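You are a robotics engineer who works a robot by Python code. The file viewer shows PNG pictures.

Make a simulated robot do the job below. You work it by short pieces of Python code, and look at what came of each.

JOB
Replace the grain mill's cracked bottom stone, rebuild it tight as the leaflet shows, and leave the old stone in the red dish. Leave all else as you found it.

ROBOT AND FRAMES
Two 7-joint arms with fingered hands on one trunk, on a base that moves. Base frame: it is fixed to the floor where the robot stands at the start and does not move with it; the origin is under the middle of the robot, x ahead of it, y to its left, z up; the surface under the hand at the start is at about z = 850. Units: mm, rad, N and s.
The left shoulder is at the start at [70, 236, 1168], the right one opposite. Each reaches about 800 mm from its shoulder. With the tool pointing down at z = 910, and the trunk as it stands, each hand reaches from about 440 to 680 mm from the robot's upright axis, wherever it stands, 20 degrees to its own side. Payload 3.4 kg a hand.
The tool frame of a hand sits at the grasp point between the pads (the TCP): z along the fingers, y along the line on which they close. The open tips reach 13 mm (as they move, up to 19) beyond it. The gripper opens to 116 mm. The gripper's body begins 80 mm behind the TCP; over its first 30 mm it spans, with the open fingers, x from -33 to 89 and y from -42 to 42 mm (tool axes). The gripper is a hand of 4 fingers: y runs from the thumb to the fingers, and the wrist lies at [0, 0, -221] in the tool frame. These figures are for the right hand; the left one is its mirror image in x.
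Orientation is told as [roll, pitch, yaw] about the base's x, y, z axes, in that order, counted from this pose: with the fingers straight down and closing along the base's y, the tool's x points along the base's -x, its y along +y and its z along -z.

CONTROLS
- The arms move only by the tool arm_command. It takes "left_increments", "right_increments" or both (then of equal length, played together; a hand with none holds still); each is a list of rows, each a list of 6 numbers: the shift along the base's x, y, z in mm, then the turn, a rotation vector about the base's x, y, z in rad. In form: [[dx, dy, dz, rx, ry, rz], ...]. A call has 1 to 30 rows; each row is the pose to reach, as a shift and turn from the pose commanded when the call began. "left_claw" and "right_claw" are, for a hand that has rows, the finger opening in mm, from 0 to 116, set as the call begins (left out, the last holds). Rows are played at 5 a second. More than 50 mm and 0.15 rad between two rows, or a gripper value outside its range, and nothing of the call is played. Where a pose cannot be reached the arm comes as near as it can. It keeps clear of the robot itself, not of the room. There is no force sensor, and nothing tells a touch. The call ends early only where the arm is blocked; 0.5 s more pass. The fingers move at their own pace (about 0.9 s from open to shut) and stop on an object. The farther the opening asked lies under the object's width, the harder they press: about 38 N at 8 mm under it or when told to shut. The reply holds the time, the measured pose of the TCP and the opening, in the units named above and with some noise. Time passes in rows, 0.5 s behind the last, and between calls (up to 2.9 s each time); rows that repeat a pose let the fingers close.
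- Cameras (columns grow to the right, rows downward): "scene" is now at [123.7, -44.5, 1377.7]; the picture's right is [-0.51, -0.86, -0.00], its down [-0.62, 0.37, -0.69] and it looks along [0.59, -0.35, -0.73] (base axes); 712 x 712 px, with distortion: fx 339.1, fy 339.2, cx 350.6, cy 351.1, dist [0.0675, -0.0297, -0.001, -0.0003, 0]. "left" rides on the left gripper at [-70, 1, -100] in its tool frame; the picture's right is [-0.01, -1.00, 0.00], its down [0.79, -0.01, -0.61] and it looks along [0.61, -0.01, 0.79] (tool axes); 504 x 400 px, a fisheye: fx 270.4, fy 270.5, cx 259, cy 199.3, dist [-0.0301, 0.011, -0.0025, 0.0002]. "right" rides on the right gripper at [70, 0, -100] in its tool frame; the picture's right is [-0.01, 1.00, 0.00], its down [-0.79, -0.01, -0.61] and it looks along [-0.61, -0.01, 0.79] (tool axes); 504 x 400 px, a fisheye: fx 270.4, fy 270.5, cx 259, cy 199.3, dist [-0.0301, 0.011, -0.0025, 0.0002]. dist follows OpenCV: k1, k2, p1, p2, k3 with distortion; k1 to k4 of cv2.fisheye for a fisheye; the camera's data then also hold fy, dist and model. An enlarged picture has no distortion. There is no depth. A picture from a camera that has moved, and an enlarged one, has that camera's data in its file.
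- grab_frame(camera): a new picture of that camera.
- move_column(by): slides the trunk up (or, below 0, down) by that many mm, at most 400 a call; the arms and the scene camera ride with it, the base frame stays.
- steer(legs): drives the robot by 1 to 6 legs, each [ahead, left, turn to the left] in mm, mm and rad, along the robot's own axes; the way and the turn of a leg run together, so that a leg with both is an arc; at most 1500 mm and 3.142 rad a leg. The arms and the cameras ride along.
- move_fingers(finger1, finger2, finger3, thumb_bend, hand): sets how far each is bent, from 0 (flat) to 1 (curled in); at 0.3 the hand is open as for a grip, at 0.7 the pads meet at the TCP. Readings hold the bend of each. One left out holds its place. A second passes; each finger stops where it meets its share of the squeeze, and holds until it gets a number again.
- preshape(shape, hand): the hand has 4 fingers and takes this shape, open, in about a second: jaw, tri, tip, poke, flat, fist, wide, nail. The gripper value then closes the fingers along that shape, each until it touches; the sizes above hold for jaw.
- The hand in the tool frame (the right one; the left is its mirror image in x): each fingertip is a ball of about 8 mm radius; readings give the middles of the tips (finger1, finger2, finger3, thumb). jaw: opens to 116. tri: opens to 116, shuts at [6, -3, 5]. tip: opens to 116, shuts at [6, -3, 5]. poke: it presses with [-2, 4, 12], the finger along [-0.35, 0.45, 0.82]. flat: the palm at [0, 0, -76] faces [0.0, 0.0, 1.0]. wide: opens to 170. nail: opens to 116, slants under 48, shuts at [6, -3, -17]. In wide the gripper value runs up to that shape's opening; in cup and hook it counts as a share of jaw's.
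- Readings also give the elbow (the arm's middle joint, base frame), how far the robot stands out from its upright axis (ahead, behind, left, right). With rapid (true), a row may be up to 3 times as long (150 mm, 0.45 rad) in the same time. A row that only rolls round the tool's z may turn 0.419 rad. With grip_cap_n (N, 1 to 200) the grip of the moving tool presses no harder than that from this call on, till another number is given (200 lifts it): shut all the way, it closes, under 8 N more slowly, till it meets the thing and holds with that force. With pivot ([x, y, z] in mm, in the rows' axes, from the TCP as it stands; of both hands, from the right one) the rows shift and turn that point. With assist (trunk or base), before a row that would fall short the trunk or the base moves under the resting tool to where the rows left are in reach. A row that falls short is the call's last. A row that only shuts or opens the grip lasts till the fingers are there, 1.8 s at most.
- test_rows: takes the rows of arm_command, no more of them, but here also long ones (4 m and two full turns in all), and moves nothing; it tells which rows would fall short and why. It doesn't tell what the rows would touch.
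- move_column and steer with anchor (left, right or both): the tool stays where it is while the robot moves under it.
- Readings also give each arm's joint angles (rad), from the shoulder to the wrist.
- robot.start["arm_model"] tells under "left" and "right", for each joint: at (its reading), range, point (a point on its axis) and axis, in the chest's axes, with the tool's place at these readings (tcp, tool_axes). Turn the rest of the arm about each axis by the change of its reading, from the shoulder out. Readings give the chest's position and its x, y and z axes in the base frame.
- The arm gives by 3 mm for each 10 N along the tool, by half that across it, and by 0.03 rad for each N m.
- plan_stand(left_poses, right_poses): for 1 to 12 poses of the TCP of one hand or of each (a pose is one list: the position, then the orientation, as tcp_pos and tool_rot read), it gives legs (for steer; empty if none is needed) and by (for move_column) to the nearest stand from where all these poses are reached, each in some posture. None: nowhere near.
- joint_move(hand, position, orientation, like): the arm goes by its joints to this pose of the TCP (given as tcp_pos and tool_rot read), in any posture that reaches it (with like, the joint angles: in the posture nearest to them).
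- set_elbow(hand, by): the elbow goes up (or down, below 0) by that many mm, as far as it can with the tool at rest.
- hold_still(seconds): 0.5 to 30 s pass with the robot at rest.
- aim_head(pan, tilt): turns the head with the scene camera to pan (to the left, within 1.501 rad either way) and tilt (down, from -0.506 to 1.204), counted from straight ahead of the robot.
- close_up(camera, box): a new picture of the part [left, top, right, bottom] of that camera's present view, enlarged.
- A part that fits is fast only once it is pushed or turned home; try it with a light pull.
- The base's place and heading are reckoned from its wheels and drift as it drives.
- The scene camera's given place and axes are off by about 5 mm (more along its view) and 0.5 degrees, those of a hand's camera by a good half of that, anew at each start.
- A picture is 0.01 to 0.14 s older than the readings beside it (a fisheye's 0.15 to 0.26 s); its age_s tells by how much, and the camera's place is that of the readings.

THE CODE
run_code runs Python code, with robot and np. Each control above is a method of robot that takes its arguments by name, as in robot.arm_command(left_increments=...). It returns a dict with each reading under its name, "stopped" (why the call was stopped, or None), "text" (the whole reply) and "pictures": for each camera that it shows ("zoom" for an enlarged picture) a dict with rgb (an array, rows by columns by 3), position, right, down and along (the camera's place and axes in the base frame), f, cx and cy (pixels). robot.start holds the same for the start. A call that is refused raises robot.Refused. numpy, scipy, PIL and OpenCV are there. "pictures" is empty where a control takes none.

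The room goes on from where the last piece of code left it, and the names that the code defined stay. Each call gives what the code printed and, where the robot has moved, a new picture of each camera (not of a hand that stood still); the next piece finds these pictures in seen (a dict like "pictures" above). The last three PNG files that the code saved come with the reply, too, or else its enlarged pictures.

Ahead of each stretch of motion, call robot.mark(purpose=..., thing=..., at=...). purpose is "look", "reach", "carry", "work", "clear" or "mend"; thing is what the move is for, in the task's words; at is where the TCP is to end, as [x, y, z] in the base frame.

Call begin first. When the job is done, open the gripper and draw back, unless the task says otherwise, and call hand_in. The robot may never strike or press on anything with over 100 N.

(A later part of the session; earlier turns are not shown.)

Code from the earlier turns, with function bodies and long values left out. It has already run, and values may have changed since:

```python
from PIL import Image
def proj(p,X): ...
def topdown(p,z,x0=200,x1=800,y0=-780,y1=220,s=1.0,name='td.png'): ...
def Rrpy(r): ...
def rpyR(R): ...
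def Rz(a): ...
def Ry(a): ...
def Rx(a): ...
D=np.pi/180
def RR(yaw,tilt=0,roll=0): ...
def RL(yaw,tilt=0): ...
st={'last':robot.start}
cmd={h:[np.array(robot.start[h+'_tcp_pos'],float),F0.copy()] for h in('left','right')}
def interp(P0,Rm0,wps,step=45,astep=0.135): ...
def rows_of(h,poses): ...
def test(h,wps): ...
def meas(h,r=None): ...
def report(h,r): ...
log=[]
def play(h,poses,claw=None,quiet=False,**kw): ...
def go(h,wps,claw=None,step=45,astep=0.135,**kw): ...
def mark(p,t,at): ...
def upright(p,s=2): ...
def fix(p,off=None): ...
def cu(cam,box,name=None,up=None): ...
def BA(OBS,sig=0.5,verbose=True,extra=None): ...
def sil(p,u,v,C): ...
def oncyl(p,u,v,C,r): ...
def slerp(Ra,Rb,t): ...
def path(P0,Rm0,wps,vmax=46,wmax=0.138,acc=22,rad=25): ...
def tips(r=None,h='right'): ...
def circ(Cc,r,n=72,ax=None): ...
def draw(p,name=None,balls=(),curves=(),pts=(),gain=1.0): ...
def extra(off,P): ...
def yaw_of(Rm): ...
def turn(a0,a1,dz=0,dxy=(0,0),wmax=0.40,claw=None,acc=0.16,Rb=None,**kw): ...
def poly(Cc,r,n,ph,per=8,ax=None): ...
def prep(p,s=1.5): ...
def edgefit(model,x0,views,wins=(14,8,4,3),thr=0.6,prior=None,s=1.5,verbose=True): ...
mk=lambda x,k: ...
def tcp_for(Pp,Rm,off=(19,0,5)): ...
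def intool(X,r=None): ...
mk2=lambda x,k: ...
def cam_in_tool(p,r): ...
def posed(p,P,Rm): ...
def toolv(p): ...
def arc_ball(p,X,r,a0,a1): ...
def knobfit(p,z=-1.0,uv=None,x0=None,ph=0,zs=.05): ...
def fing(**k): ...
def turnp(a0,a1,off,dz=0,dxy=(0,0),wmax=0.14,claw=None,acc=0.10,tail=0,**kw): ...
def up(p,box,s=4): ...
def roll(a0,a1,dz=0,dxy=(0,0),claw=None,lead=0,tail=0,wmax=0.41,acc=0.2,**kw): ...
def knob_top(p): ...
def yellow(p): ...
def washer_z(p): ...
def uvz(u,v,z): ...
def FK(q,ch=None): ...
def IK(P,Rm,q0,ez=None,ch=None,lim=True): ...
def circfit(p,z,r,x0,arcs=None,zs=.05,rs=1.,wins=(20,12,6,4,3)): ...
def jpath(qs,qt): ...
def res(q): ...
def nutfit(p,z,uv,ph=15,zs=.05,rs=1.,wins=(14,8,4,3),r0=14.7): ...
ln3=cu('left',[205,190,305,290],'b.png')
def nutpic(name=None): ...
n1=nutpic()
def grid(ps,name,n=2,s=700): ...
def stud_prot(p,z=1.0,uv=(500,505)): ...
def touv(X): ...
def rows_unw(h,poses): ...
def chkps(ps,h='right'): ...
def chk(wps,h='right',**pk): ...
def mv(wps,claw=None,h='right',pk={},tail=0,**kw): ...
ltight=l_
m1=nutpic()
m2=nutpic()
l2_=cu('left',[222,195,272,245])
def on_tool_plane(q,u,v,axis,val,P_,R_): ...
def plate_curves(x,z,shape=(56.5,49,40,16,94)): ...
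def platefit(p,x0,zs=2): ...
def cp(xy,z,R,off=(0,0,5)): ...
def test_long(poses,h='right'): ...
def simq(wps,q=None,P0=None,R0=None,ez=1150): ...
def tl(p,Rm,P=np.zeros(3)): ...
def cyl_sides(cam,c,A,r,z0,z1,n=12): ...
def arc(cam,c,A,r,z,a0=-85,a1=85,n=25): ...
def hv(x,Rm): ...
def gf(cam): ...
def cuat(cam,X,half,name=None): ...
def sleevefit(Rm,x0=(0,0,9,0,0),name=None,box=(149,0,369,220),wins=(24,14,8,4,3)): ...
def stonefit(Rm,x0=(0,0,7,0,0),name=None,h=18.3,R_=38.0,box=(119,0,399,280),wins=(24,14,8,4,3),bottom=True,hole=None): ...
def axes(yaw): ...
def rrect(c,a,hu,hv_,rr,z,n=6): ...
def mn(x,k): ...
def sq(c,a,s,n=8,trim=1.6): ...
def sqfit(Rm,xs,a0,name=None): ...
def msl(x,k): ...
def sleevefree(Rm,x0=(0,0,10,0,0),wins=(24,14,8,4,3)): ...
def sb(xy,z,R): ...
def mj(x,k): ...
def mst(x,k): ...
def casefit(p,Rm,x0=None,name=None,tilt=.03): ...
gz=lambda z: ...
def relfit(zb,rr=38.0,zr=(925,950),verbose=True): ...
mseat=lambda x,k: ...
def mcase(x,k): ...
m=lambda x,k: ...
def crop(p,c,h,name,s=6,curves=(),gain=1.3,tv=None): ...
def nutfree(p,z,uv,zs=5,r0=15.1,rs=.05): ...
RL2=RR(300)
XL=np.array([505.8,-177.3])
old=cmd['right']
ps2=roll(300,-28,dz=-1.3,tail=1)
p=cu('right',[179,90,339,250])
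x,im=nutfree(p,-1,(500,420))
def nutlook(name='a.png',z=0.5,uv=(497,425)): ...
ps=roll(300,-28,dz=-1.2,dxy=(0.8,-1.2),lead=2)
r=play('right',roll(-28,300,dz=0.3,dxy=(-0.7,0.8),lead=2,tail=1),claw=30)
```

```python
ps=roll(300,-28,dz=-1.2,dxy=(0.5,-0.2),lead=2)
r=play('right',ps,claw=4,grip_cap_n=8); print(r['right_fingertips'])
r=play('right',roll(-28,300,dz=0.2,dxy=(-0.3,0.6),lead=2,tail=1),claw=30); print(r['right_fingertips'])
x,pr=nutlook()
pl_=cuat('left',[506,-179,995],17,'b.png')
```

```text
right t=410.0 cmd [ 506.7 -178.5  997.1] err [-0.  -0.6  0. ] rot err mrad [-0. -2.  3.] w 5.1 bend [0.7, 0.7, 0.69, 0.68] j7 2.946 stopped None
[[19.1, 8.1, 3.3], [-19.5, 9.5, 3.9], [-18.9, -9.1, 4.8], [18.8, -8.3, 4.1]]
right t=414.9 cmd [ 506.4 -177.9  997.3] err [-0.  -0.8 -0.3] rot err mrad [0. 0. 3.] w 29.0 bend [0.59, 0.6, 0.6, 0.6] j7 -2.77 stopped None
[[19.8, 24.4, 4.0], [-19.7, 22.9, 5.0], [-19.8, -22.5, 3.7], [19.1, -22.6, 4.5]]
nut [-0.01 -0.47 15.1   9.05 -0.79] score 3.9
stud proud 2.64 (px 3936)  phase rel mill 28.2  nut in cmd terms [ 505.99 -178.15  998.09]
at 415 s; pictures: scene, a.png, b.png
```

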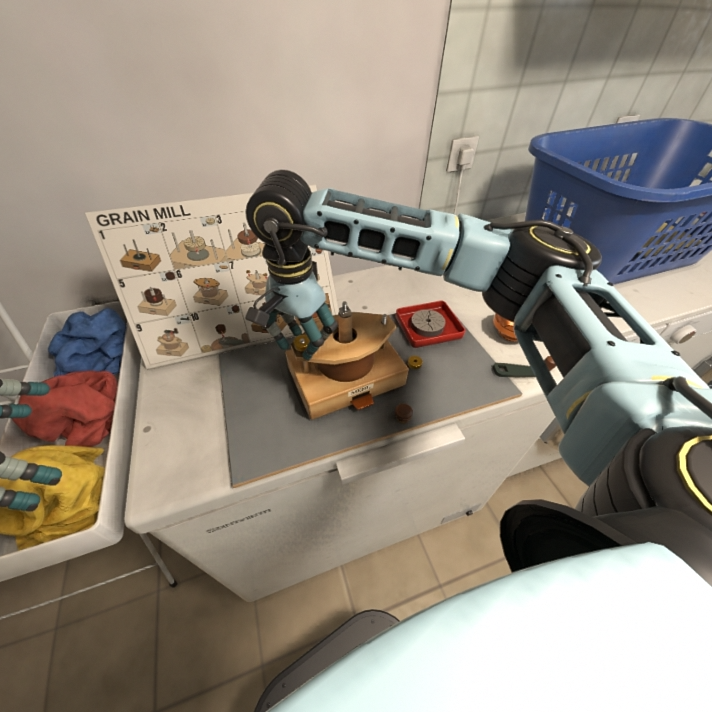

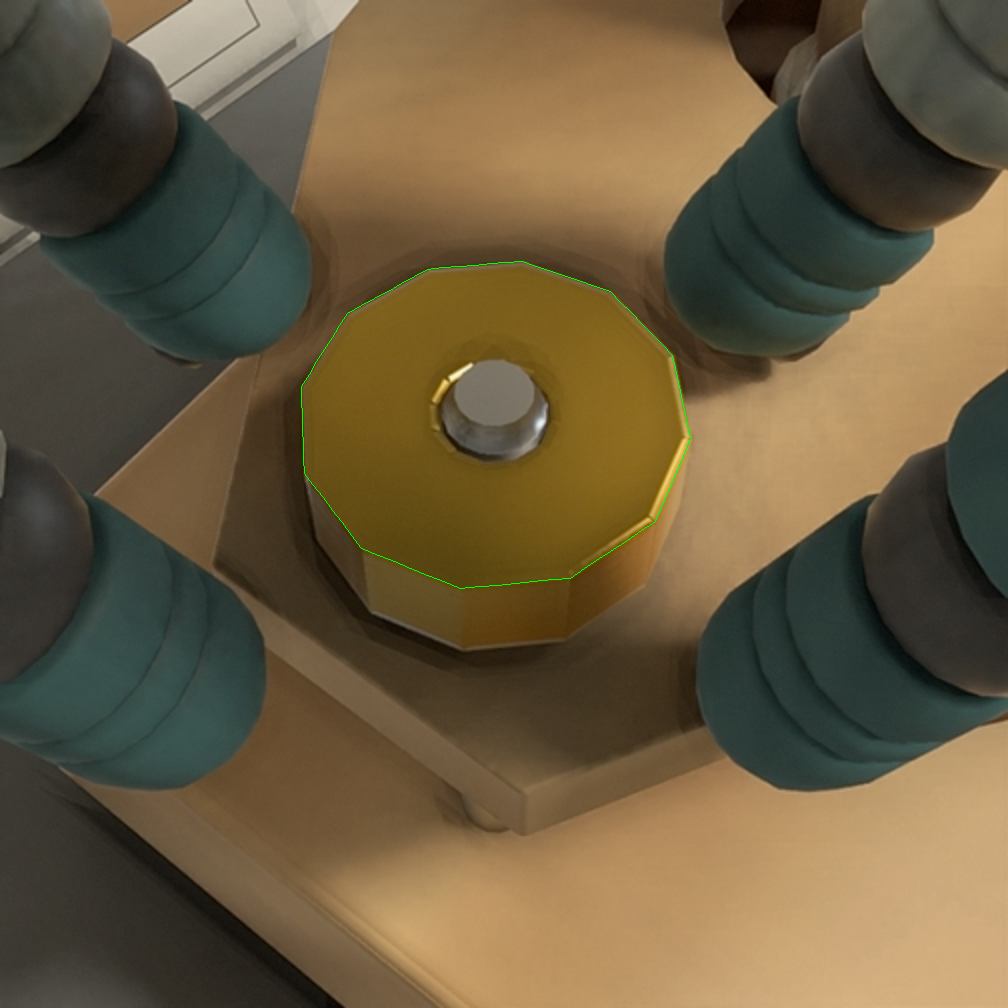

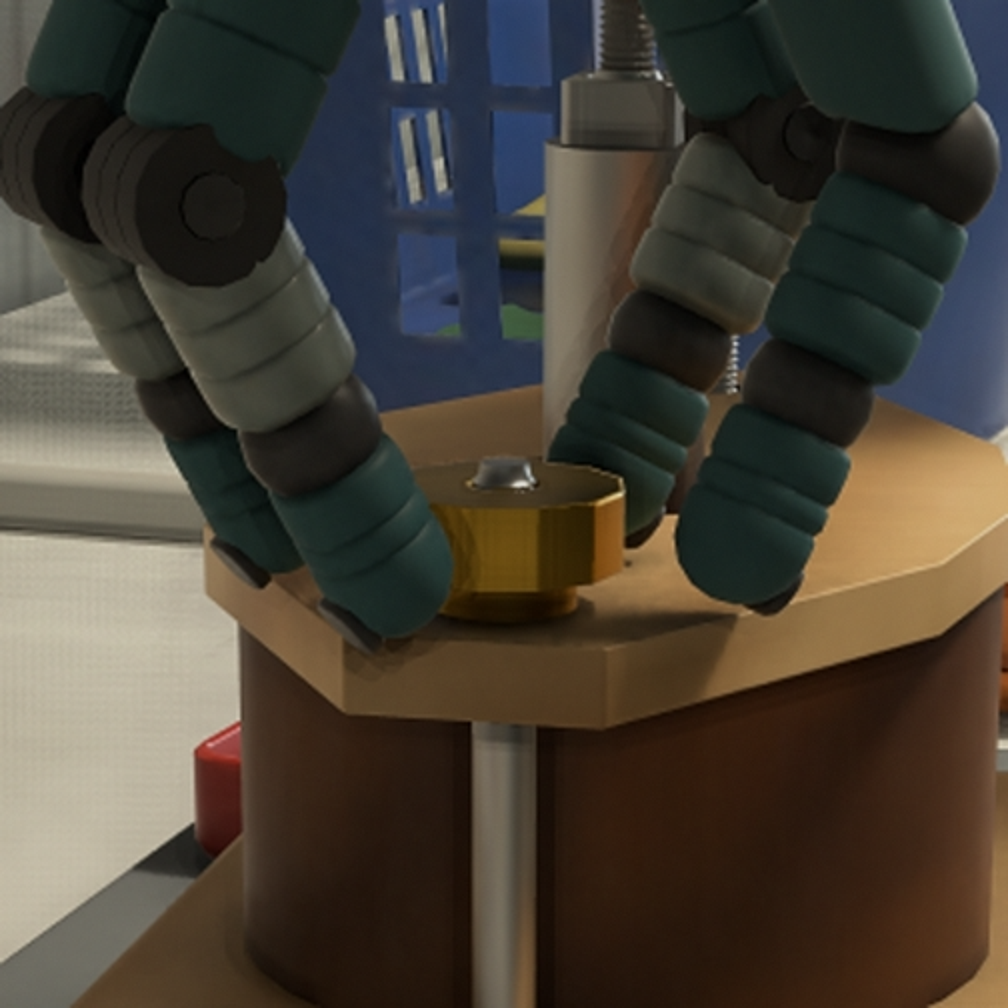

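```python
def rollv(a0,a1,aslow,dz=0,dxy=(0,0),lead=0,tail=0,wmax=0.41,wslow=0.12,acc=0.2):
    tot=abs(a1-a0)*D; s1=abs(aslow-a0)*D; s=np.linspace(0,tot,600)
    v=np.minimum.reduce([np.full_like(s,wmax),np.sqrt(.05**2+2*acc*s),np.sqrt(wslow**2+2*acc*0.5*np.maximum(s1-s,0)),np.sqrt(.04**2+2*acc*(tot-s))])
    T=np.r_[0,np.cumsum(2*np.diff(s)/(v[1:]+v[:-1]))]; n=int(np.ceil(T[-1])); fr=np.interp(np.linspace(0,T[-1],n+1)[1:],T,s)/tot
    P0=cmd['right'][0].copy()
    ps=[(P0+np.array([dxy[0],dxy[1],dz])*f,RR(a0+(a1-a0)*f)) for f in fr]
    return [(P0,RR(a0))]*lead+ps+[ps[-1]]*tail
ps=rollv(300,95,175,dz=-0.4,dxy=(0.1,-0.4),lead=2,tail=1); print(len(ps))
r=play('right',ps,claw=4,grip_cap_n=12); print(r['right_fingertips'])
x,pr=nutlook()
pl_=cuat('left',[506,-179,995],17,'b.png')
```

```text
22
right t=420.9 cmd [ 506.5 -178.3  996.9] err [-0.2 -1.3  0. ] rot err mrad [4. 2. 2.] w 4.6 bend [0.7, 0.7, 0.7, 0.69] j7 0.803 stopped None
[[18.9, 8.1, 2.2], [-19.2, 8.6, 4.4], [-19.1, -9.2, 2.7], [19.0, -7.8, 4.2]]
nut [ 0.66 -0.15 15.1  -6.4  -0.02] score 2.97
stud proud 3.46 (px 4104)  phase rel mill 18.6  nut in cmd terms [ 506.71 -178.95  996.92]
at 421 s; pictures: scene, right, a.png, b.png
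```

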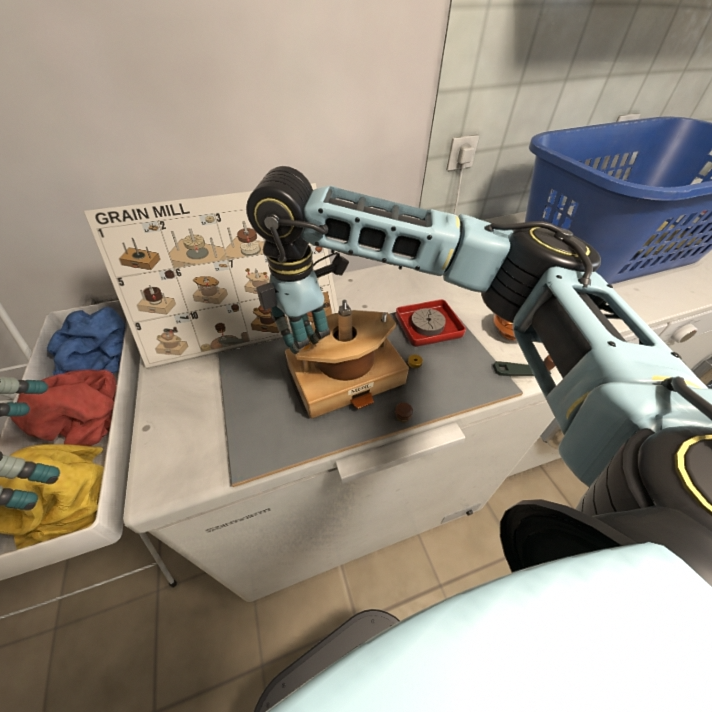

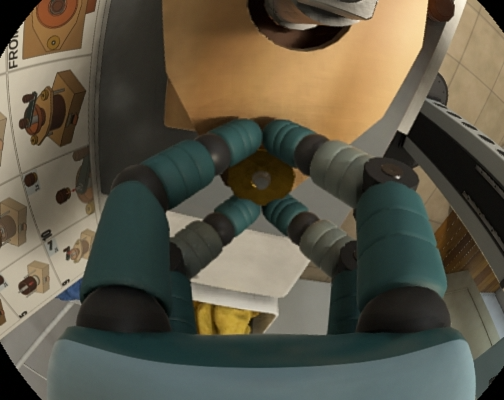

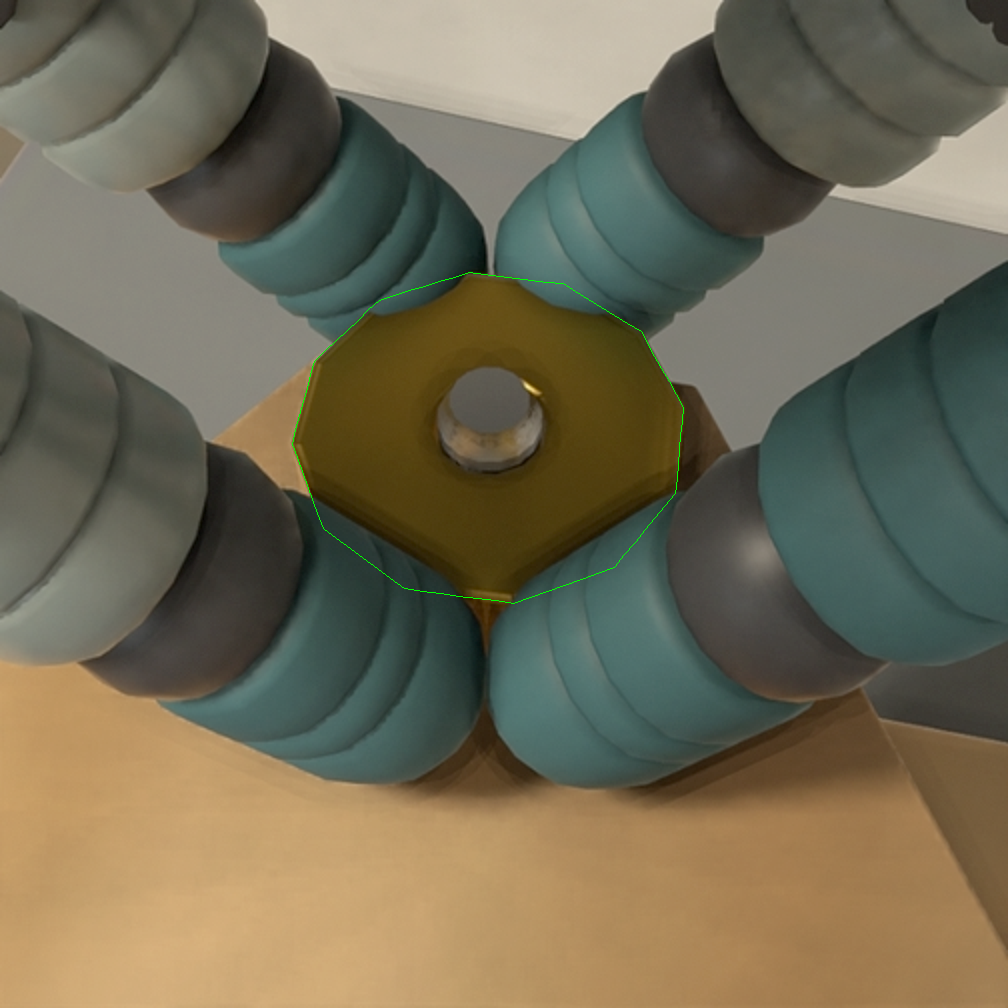

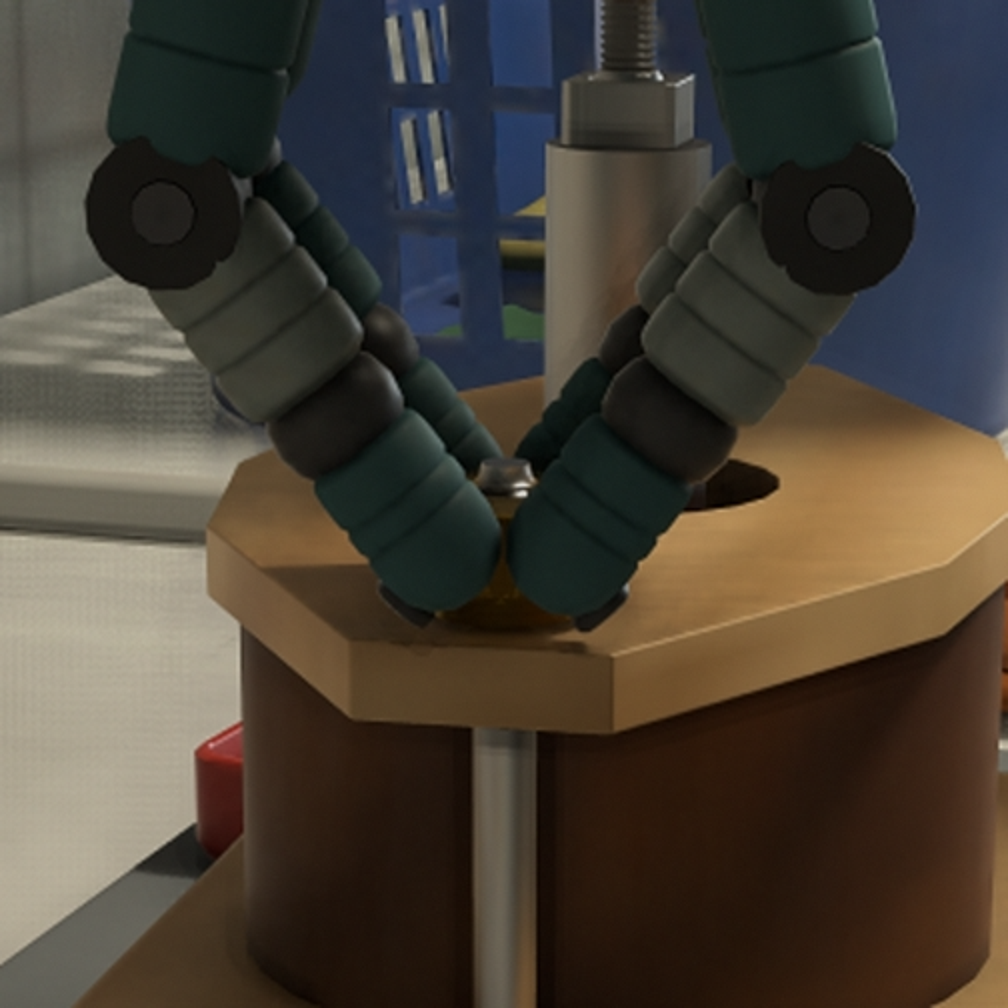

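```python
pl_now=pl_
L=[]
for k,v in list(globals().items()):
    if isinstance(v,dict) and 'rgb' in v and 'position' in v:
        L.append((k,v.get('cam'),v['rgb'].shape[:2],np.round(v['position']),round(float(v['f']))))
for l in L: print(l)
import os,glob
print(sorted(glob.glob('*.png')))
print([ (e[3]['clock'],e[1].round()) for e in log if e[0]=='left'])
```

```text
('p1', 'right', (1008, 1008), array([ 473.,   30., 1017.]), 388)
('p2', 'right', (1008, 1008), array([ 483., -371., 1054.]), 2053)
('p', 'right', (1008, 1008), array([ 445., -144., 1098.]), 1546)
('p3', 'right', (1008, 1008), array([ 484., -369., 1052.]), 2053)
('S0', 'scene', (712, 712), array([ 124.,  -44., 1378.]), 339)
('R0', 'right', (400, 504), array([ 270., -364., 1149.]), 270)
('L0', 'left', (400, 504), array([ 480.,  -41., 1226.]), 270)
('zs', 'scene', (712, 712), array([ 124.,  -44., 1378.]), 1516)
('zr', 'right', (504, 504), array([ 270., -364., 1149.]), 533)
('zl', 'left', (504, 504), array([ 480.,  -41., 1226.]), 253)
('zr2', 'right', (504, 504), array([ 270., -364., 1149.]), 559)
('zs2', 'scene', (712, 712), array([ 124.,  -44., 1378.]), 2018)
('big', None, (712, 712), array([ 124.,  -44., 1378.]), 469)
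('zl1', 'left', (504, 504), array([ 461.,  275., 1092.]), 922)
('ul1', 'left', (1008, 1008), array([ 461.,  275., 1092.]), 1843)
('zs3', 'scene', (712, 712), array([ 123.,  -43., 1376.]), 2418)
('zr3', 'right', (1008, 1008), array([ 446., -203., 1194.]), 1389)
('ul2', 'left', (1008, 1008), array([ 461.,  275., 1092.]), 2578)
('zr4', 'right', (1008, 1008), array([ 446., -203., 1194.]), 1391)
('zr5', 'right', (1008, 1008), array([ 446., -203., 1194.]), 1701)
('zs4', 'scene', (712, 712), array([ 124.,  -42., 1378.]), 2016)
('g1', 'right', (1008, 1008), array([ 450., -202., 1162.]), 1389)
('l1', 'left', (1008, 1008), array([ 462.,  276., 1092.]), 2578)
('g2', 'right', (1008, 1008), array([ 429., -236., 1161.]), 1389)
('l2', 'left', (1008, 1008), array([ 462.,  276., 1091.]), 2578)
('zs5', 'scene', (712, 712), array([ 125.,  -39., 1379.]), 1516)
('ul3', 'left', (1008, 1008), array([ 462.,  276., 1091.]), 1843)
('g3', 'right', (1008, 1008), array([ 449., -202., 1192.]), 1057)
('l3', 'left', (1008, 1008), array([ 460.,  275., 1092.]), 2578)
('g4', 'right', (1008, 1008), array([ 460., -218., 1160.]), 1057)
('l4', 'left', (1008, 1008), array([ 460.,  275., 1092.]), 2578)
('tv', 'right', (1008, 1008), array([-33.,  57., 100.]), 1546)
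('g5', 'right', (1008, 1008), array([ 455., -222., 1160.]), 1057)
('l5', 'left', (1008, 1008), array([ 461.,  276., 1093.]), 2578)
('g6', 'right', (1008, 1008), array([ 447., -243., 1159.]), 1057)
('l6', 'left', (1008, 1008), array([ 461.,  274., 1092.]), 2578)
('l7', 'left', (1008, 1008), array([ 462.,  275., 1092.]), 2578)
('s7', 'scene', (712, 712), array([ 126.,  -43., 1378.]), 4832)
('sh', 'scene', (712, 712), array([ 124.,  -44., 1379.]), 2028)
('g7', 'right', (1008, 1008), array([ 449., -275., 1160.]), 1057)
('g8', 'right', (1008, 1008), array([ 542., -271., 1160.]), 1057)
('l8', 'left', (1008, 1008), array([ 461.,  275., 1092.]), 2578)
('g9', 'right', (1008, 1008), array([ 468., -209., 1161.]), 1057)
('l9', 'left', (1008, 1008), array([ 461.,  275., 1092.]), 2578)
('g10', 'right', (1008, 1008), array([ 445., -205., 1164.]), 1361)
('l10', 'left', (1008, 1008), array([ 461.,  275., 1092.]), 2578)
('ga', 'right', (1008, 1008), array([ 440., -283., 1098.]), 1361)
('g11', 'right', (1008, 1008), array([ 469., -187., 1164.]), 1361)
('l11', 'left', (1008, 1008), array([ 461.,  275., 1092.]), 2578)
('l12', 'left', (1008, 1008), array([ 461.,  275., 1092.]), 2578)
('gk', 'right', (1008, 1008), array([ 471., -187., 1168.]), 1361)
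('s1', 'scene', (712, 712), array([ 125.,  -42., 1378.]), 4087)
('e1', 'left', (1008, 1008), array([ 461.,  275., 1092.]), 3354)
('s2', 'scene', (712, 712), array([ 125.,  -42., 1378.]), 4031)
('s3', 'scene', (712, 712), array([ 125.,  -42., 1378.]), 4076)
('gk2', 'right', (1008, 1008), array([ 377., -232.,  980.]), 1361)
('lk', 'left', (1008, 1008), array([ 461.,  275., 1092.]), 3187)
('lc', 'left', (1008, 1008), array([ 461.,  275., 1092.]), 3760)
('gk3', 'right', (1008, 1008), array([ 370., -229.,  978.]), 1361)
('gc', 'right', (1008, 1008), array([ 496., -240., 1167.]), 781)
('lc2', 'left', (1008, 1008), array([ 461.,  275., 1092.]), 2578)
('gc2', 'right', (1008, 1008), array([ 498., -241., 1144.]), 738)
('lc3', 'left', (1008, 1008), array([ 461.,  275., 1092.]), 2578)
('lc4', 'left', (1008, 1008), array([ 461.,  275., 1092.]), 3760)
('sc2', 'scene', (712, 712), array([ 124.,  -43., 1377.]), 3024)
('s', 'scene', (712, 712), array([ 124.,  -43., 1400.]), 339)
('gc3', 'right', (1008, 1008), array([ 352., -518.,  978.]), 738)
('sc3', 'scene', (712, 712), array([ 123.,  -43., 1378.]), 2037)
('gc4', 'right', (1008, 1008), array([ 358., -517.,  967.]), 738)
('gh', 'right', (1008, 1008), array([ 554., -287., 1176.]), 738)
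('lh', 'left', (1008, 1008), array([ 461.,  276., 1091.]), 2578)
('pp', 'right', (1008, 1008), array([ 484., -369., 1052.]), 2053)
('gh2', 'right', (1008, 1008), array([ 556., -288., 1119.]), 510)
('lh2', 'left', (1008, 1008), array([ 461.,  276., 1091.]), 2578)
('gh3', 'right', (1008, 1008), array([ 553., -289., 1216.]), 510)
('lh3', 'left', (1008, 1008), array([ 461.,  276., 1091.]), 2035)
('gh4', 'right', (1008, 1008), array([ 428., -718.,  998.]), 510)
('gh5', 'right', (1008, 1008), array([ 429., -715.,  998.]), 510)
('gd', 'right', (1008, 1008), array([ 339., -420., 1160.]), 841)
('ln', 'left', (1008, 1008), array([ 460.,  274., 1092.]), 2578)
('sn', 'scene', (712, 712), array([ 124.,  -43., 1398.]), 2017)
('ph', 'right', (1008, 1008), array([ 487., -328., 1122.]), 2437)
('gn', 'right', (1008, 1008), array([ 444., -148., 1120.]), 1734)
('ln2', 'left', (1008, 1008), array([ 460.,  275., 1092.]), 2578)
('gn2', 'right', (1008, 1008), array([ 447., -291., 1099.]), 1303)
('ln3', 'left', (1008, 1008), array([ 460.,  274., 1092.]), 2578)
('sn2', 'scene', (712, 712), array([ 125.,  -43., 1398.]), 2017)
('l_', 'left', (1008, 1008), array([ 460.,  274., 1092.]), 1799)
('gb', 'right', (1008, 1008), array([ 426., -300., 1098.]), 1361)
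('n1', 'right', (1008, 1008), array([ 473., -265., 1098.]), 2159)
('n2', 'right', (1008, 1008), array([ 441., -282., 1098.]), 2159)
('n3', 'right', (1008, 1008), array([ 471., -266., 1100.]), 2159)
('n4', 'right', (1008, 1008), array([ 473., -266., 1102.]), 2159)
('n5', 'right', (1008, 1008), array([ 473., -265., 1103.]), 2159)
('n6', 'right', (1008, 1008), array([ 473., -266., 1105.]), 2159)
('n7', 'right', (1008, 1008), array([540., -38., 977.]), 2159)
('n8', 'right', (1008, 1008), array([540., -38., 974.]), 2159)
('ltight', 'left', (1008, 1008), array([ 461.,  275., 1092.]), 3760)
('m1', 'right', (1008, 1008), array([ 445., -148., 1097.]), 2159)
('m2', 'right', (1008, 1008), array([ 437., -171., 1098.]), 2159)
('m5', 'right', (1008, 1008), array([ 574., -195., 1104.]), 2159)
('l2_', 'left', (1008, 1008), array([ 460.,  276., 1092.]), 3760)
('gp', 'right', (1008, 1008), array([ 506., -190., 1154.]), 611)
('sd', 'scene', (712, 712), array([ 125.,  -42., 1402.]), 2422)
('gp2', 'right', (1008, 1008), array([ 504., -186., 1084.]), 388)
('gp3', 'right', (1008, 1008), array([ 506., -187., 1084.]), 388)
('gp4', 'right', (1008, 1008), array([ 506., -186., 1179.]), 388)
('pl', 'left', (1008, 1008), array([ 461.,  276., 1092.]), 3733)
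('p0', 'right', (1008, 1008), array([475.,  31., 972.]), 388)
('S', 'scene', (712, 712), array([ 124.,  -41., 1396.]), 5032)
('plb', 'left', (1008, 1008), array([ 461.,  275., 1092.]), 3760)
('pd', 'scene', (712, 712), array([ 124.,  -43., 1402.]), 2424)
('pw', 'right', (1008, 1008), array([ 430., -536.,  917.]), 388)
('pn', 'scene', (712, 712), array([ 124.,  -43., 1402.]), 4048)
('tvr', 'right', (1008, 1008), array([ 393., -275., 1070.]), 1980)
('pl_', 'left', (1008, 1008), array([ 460.,  275., 1092.]), 3760)
('ps_', 'scene', (712, 712), array([ 125.,  -42., 1396.]), 5032)
('pl_now', 'left', (1008, 1008), array([ 460.,  275., 1092.]), 3760)
['a.png', 'b.png', 'c.png', 'td.png']
[(3.9, array([ 470.,  160., 1050.]))]
at 421 s; pictures: none, as the robot has not moved
```

```python
Image.fromarray(ltight['rgb']).save('a.png'); Image.fromarray(l2_['rgb']).save('b.png'); Image.fromarray(ln3['rgb']).save('c.png')
```

```text
at 421 s; pictures: a.png, b.png, c.png
```

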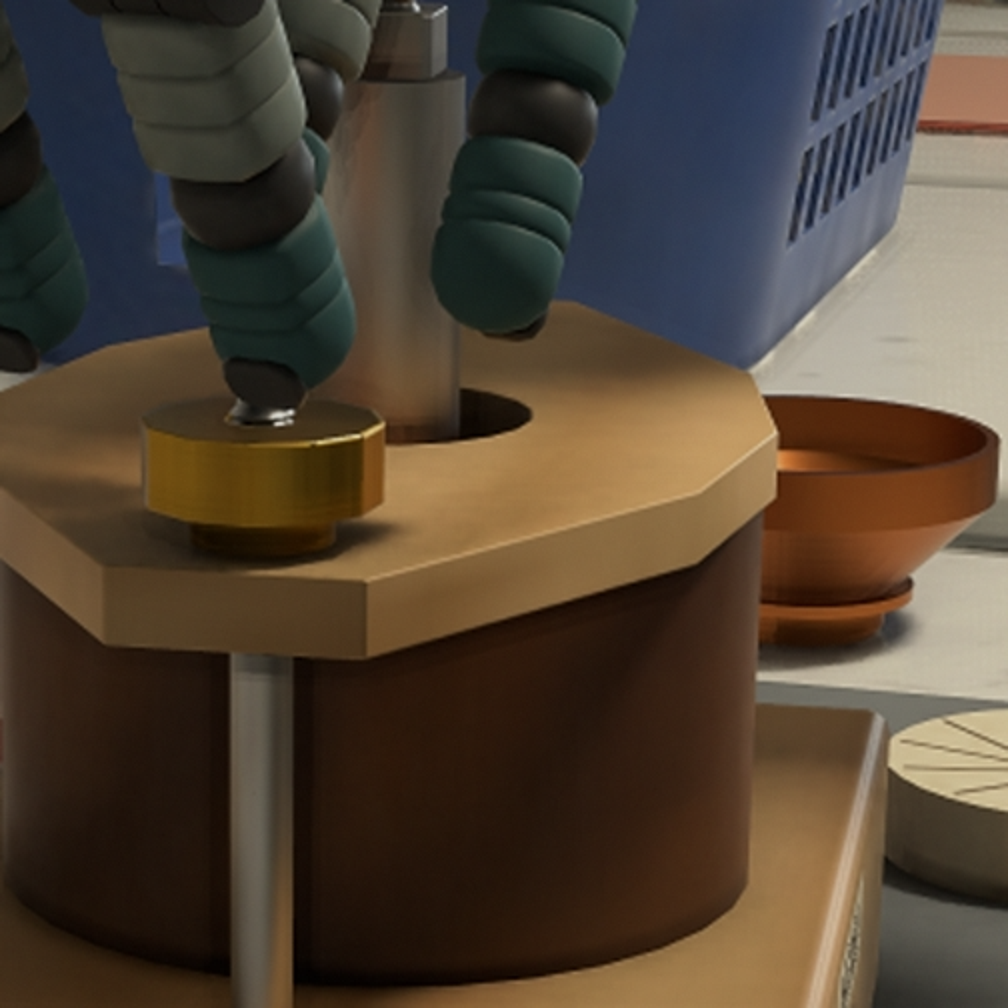

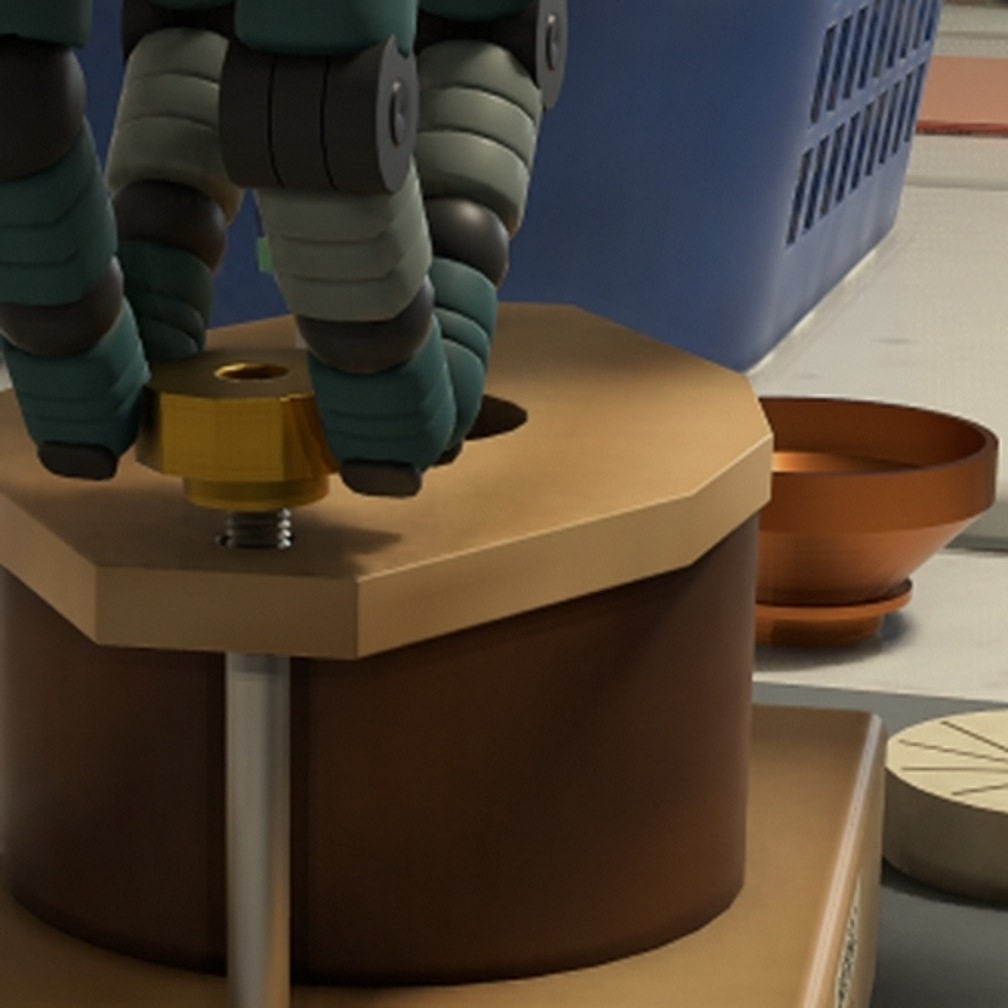

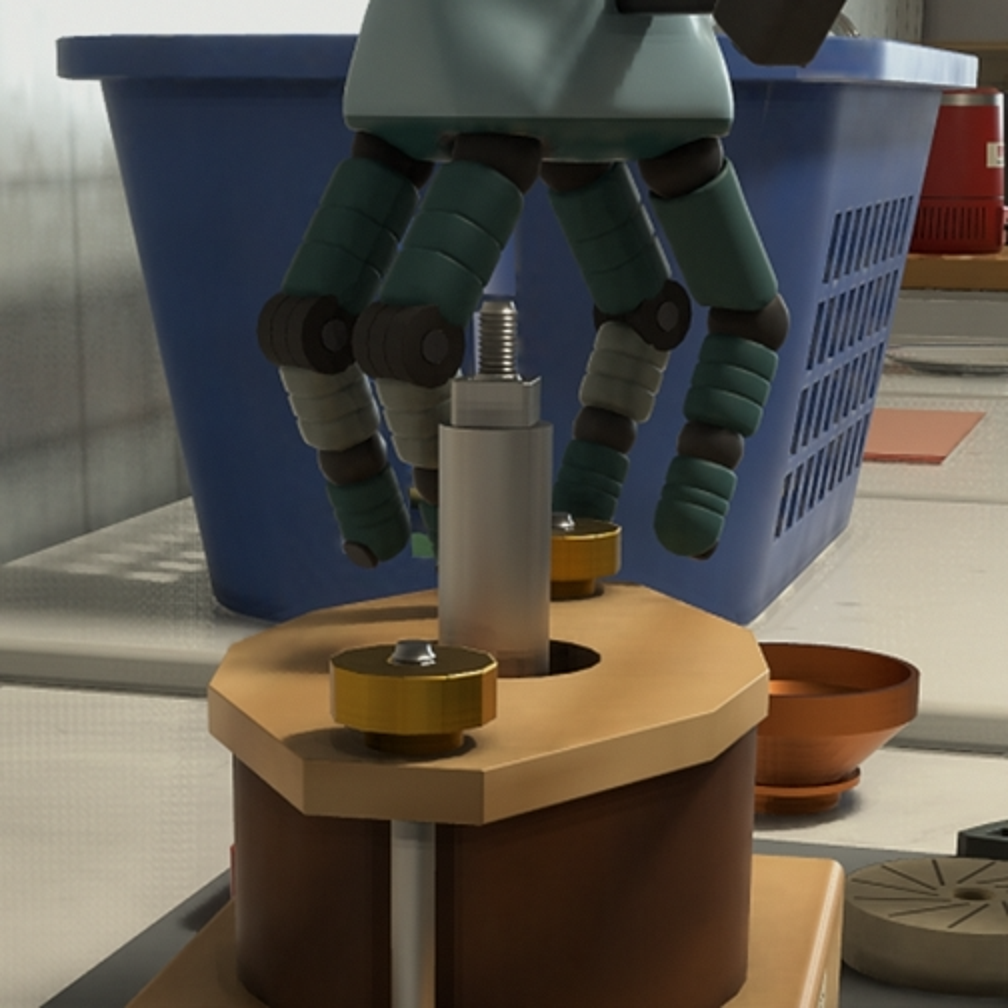

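```python
r=play('right',rollv(95,60,95,dz=-0.1,tail=1,wslow=0.1)); print(r['right_fingertips'])
x,pr=nutlook()
pl_=cuat('left',[506,-179,995],17,'b.png')
```

```text
right t=423.1 cmd [ 506.5 -178.3  996.8] err [ 0.2 -1.2  0.2] rot err mrad [-1.  0.  2.] w 4.6 bend [0.7, 0.7, 0.7, 0.69] j7 1.415 stopped None
[[18.9, 8.1, 2.2], [-19.2, 8.6, 4.4], [-19.8, -8.0, 3.1], [19.0, -7.8, 4.2]]
nut [ 0.02  0.17 15.1  21.51  0.63] score 3.03
stud proud 2.94 (px 4145)  phase rel mill 15.7  nut in cmd terms [ 506.34 -178.23  996.17]
at 423 s; pictures: scene, right, a.png, b.png
```

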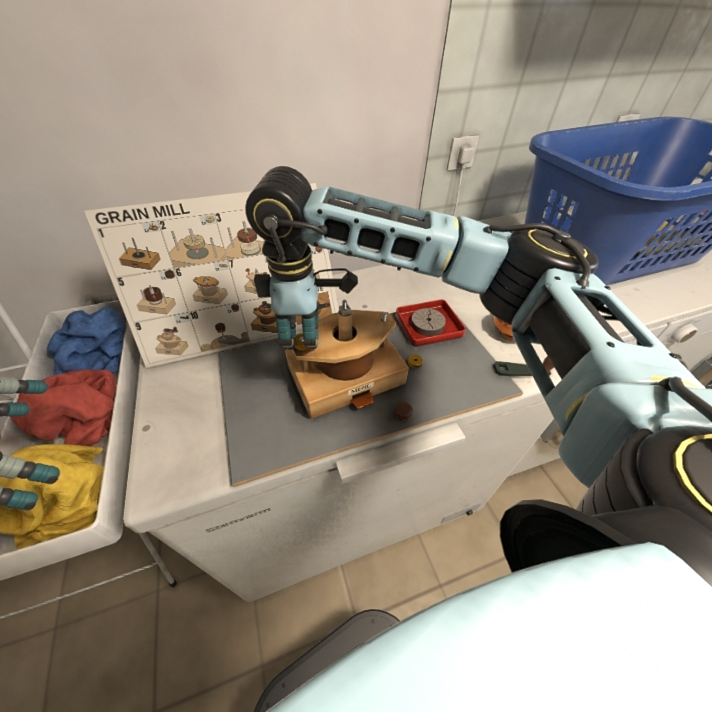

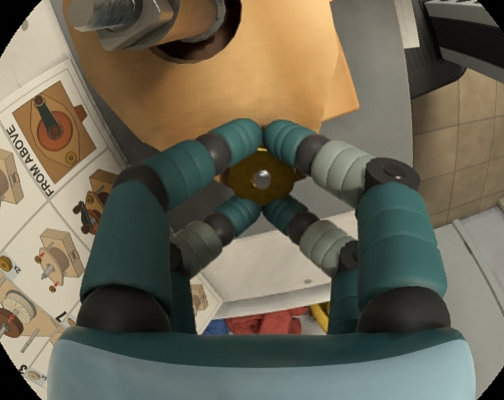

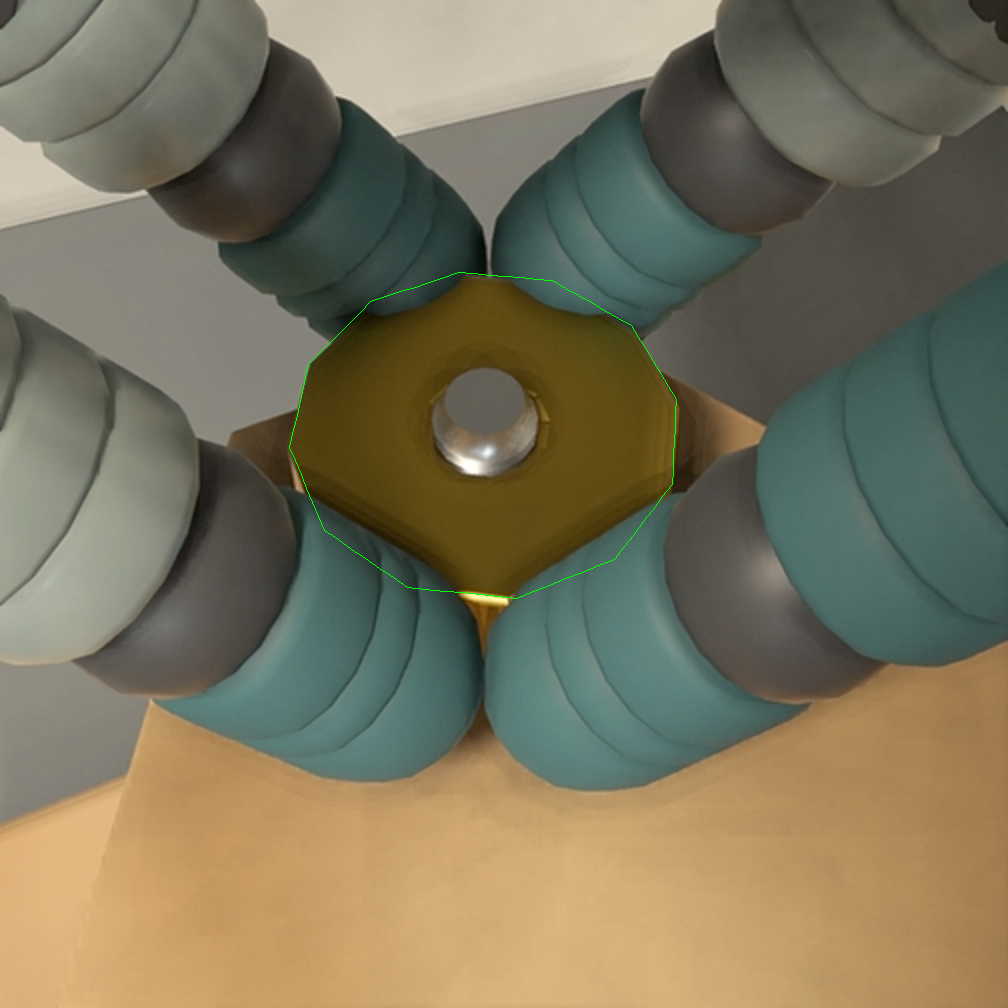

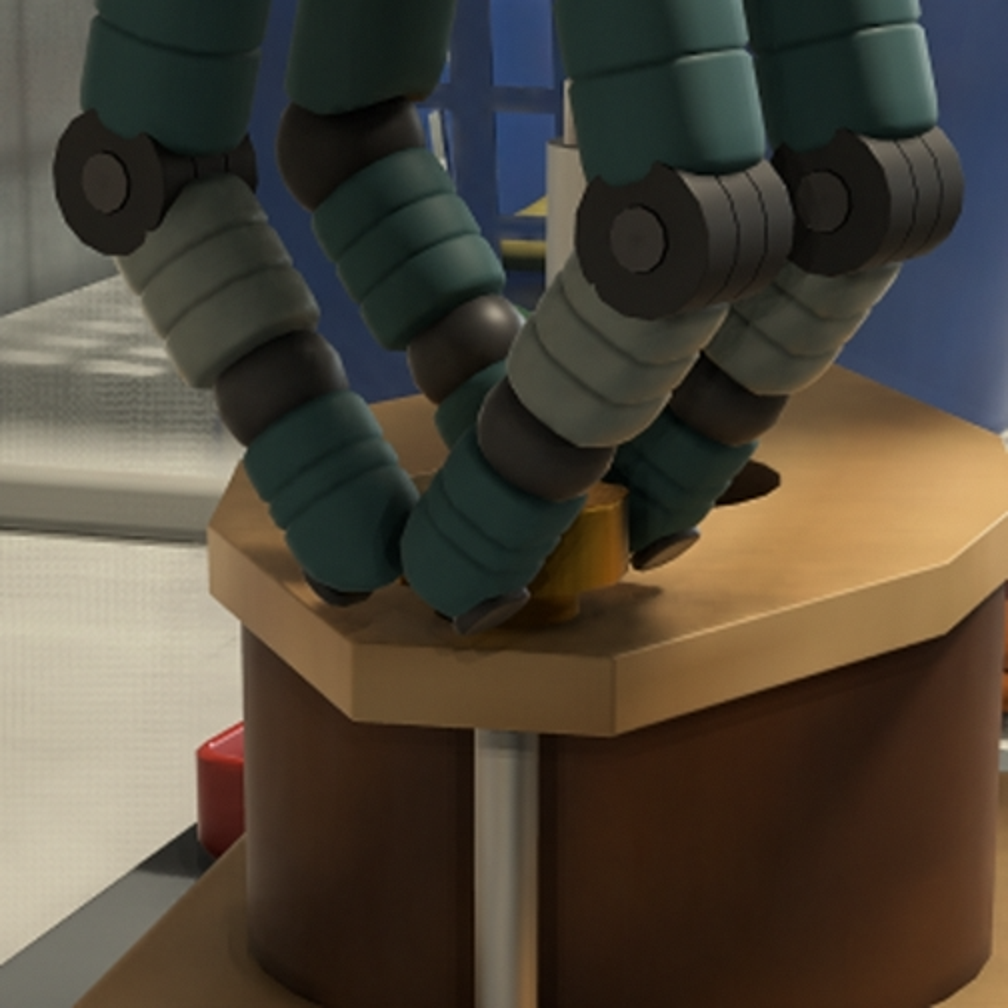

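```python
def zoomstud(p,z=1.0,h=5.0*14):
    tv=toolv(p); c=proj(fix(tv),[0,0,z])[0]; s=p['f']/2159; h=110*s
    return Image.fromarray(np.clip(255*(p['rgb']/255.)**(1/1.3),0,255).astype(np.uint8)).transform((660,660),Image.EXTENT,(c[0]-h,c[1]-h,c[0]+h,c[1]+h),Image.BICUBIC)
pnow=cu('right',[203,122,317,236]); print(pnow['f'])
I=Image.new('RGB',(1320,1320))
for i,q in enumerate([m1,pnow,n1,m2]): I.paste(zoomstud(q),((i%2)*660,(i//2)*660))
I.save('a.png')
q=cuat('left',[496,-257,960],45,'b.png')
cuat('scene',[486,-333,985],30,'c.png')
```

```text
2282.2
at 423 s; pictures: a.png, b.png, c.png
```

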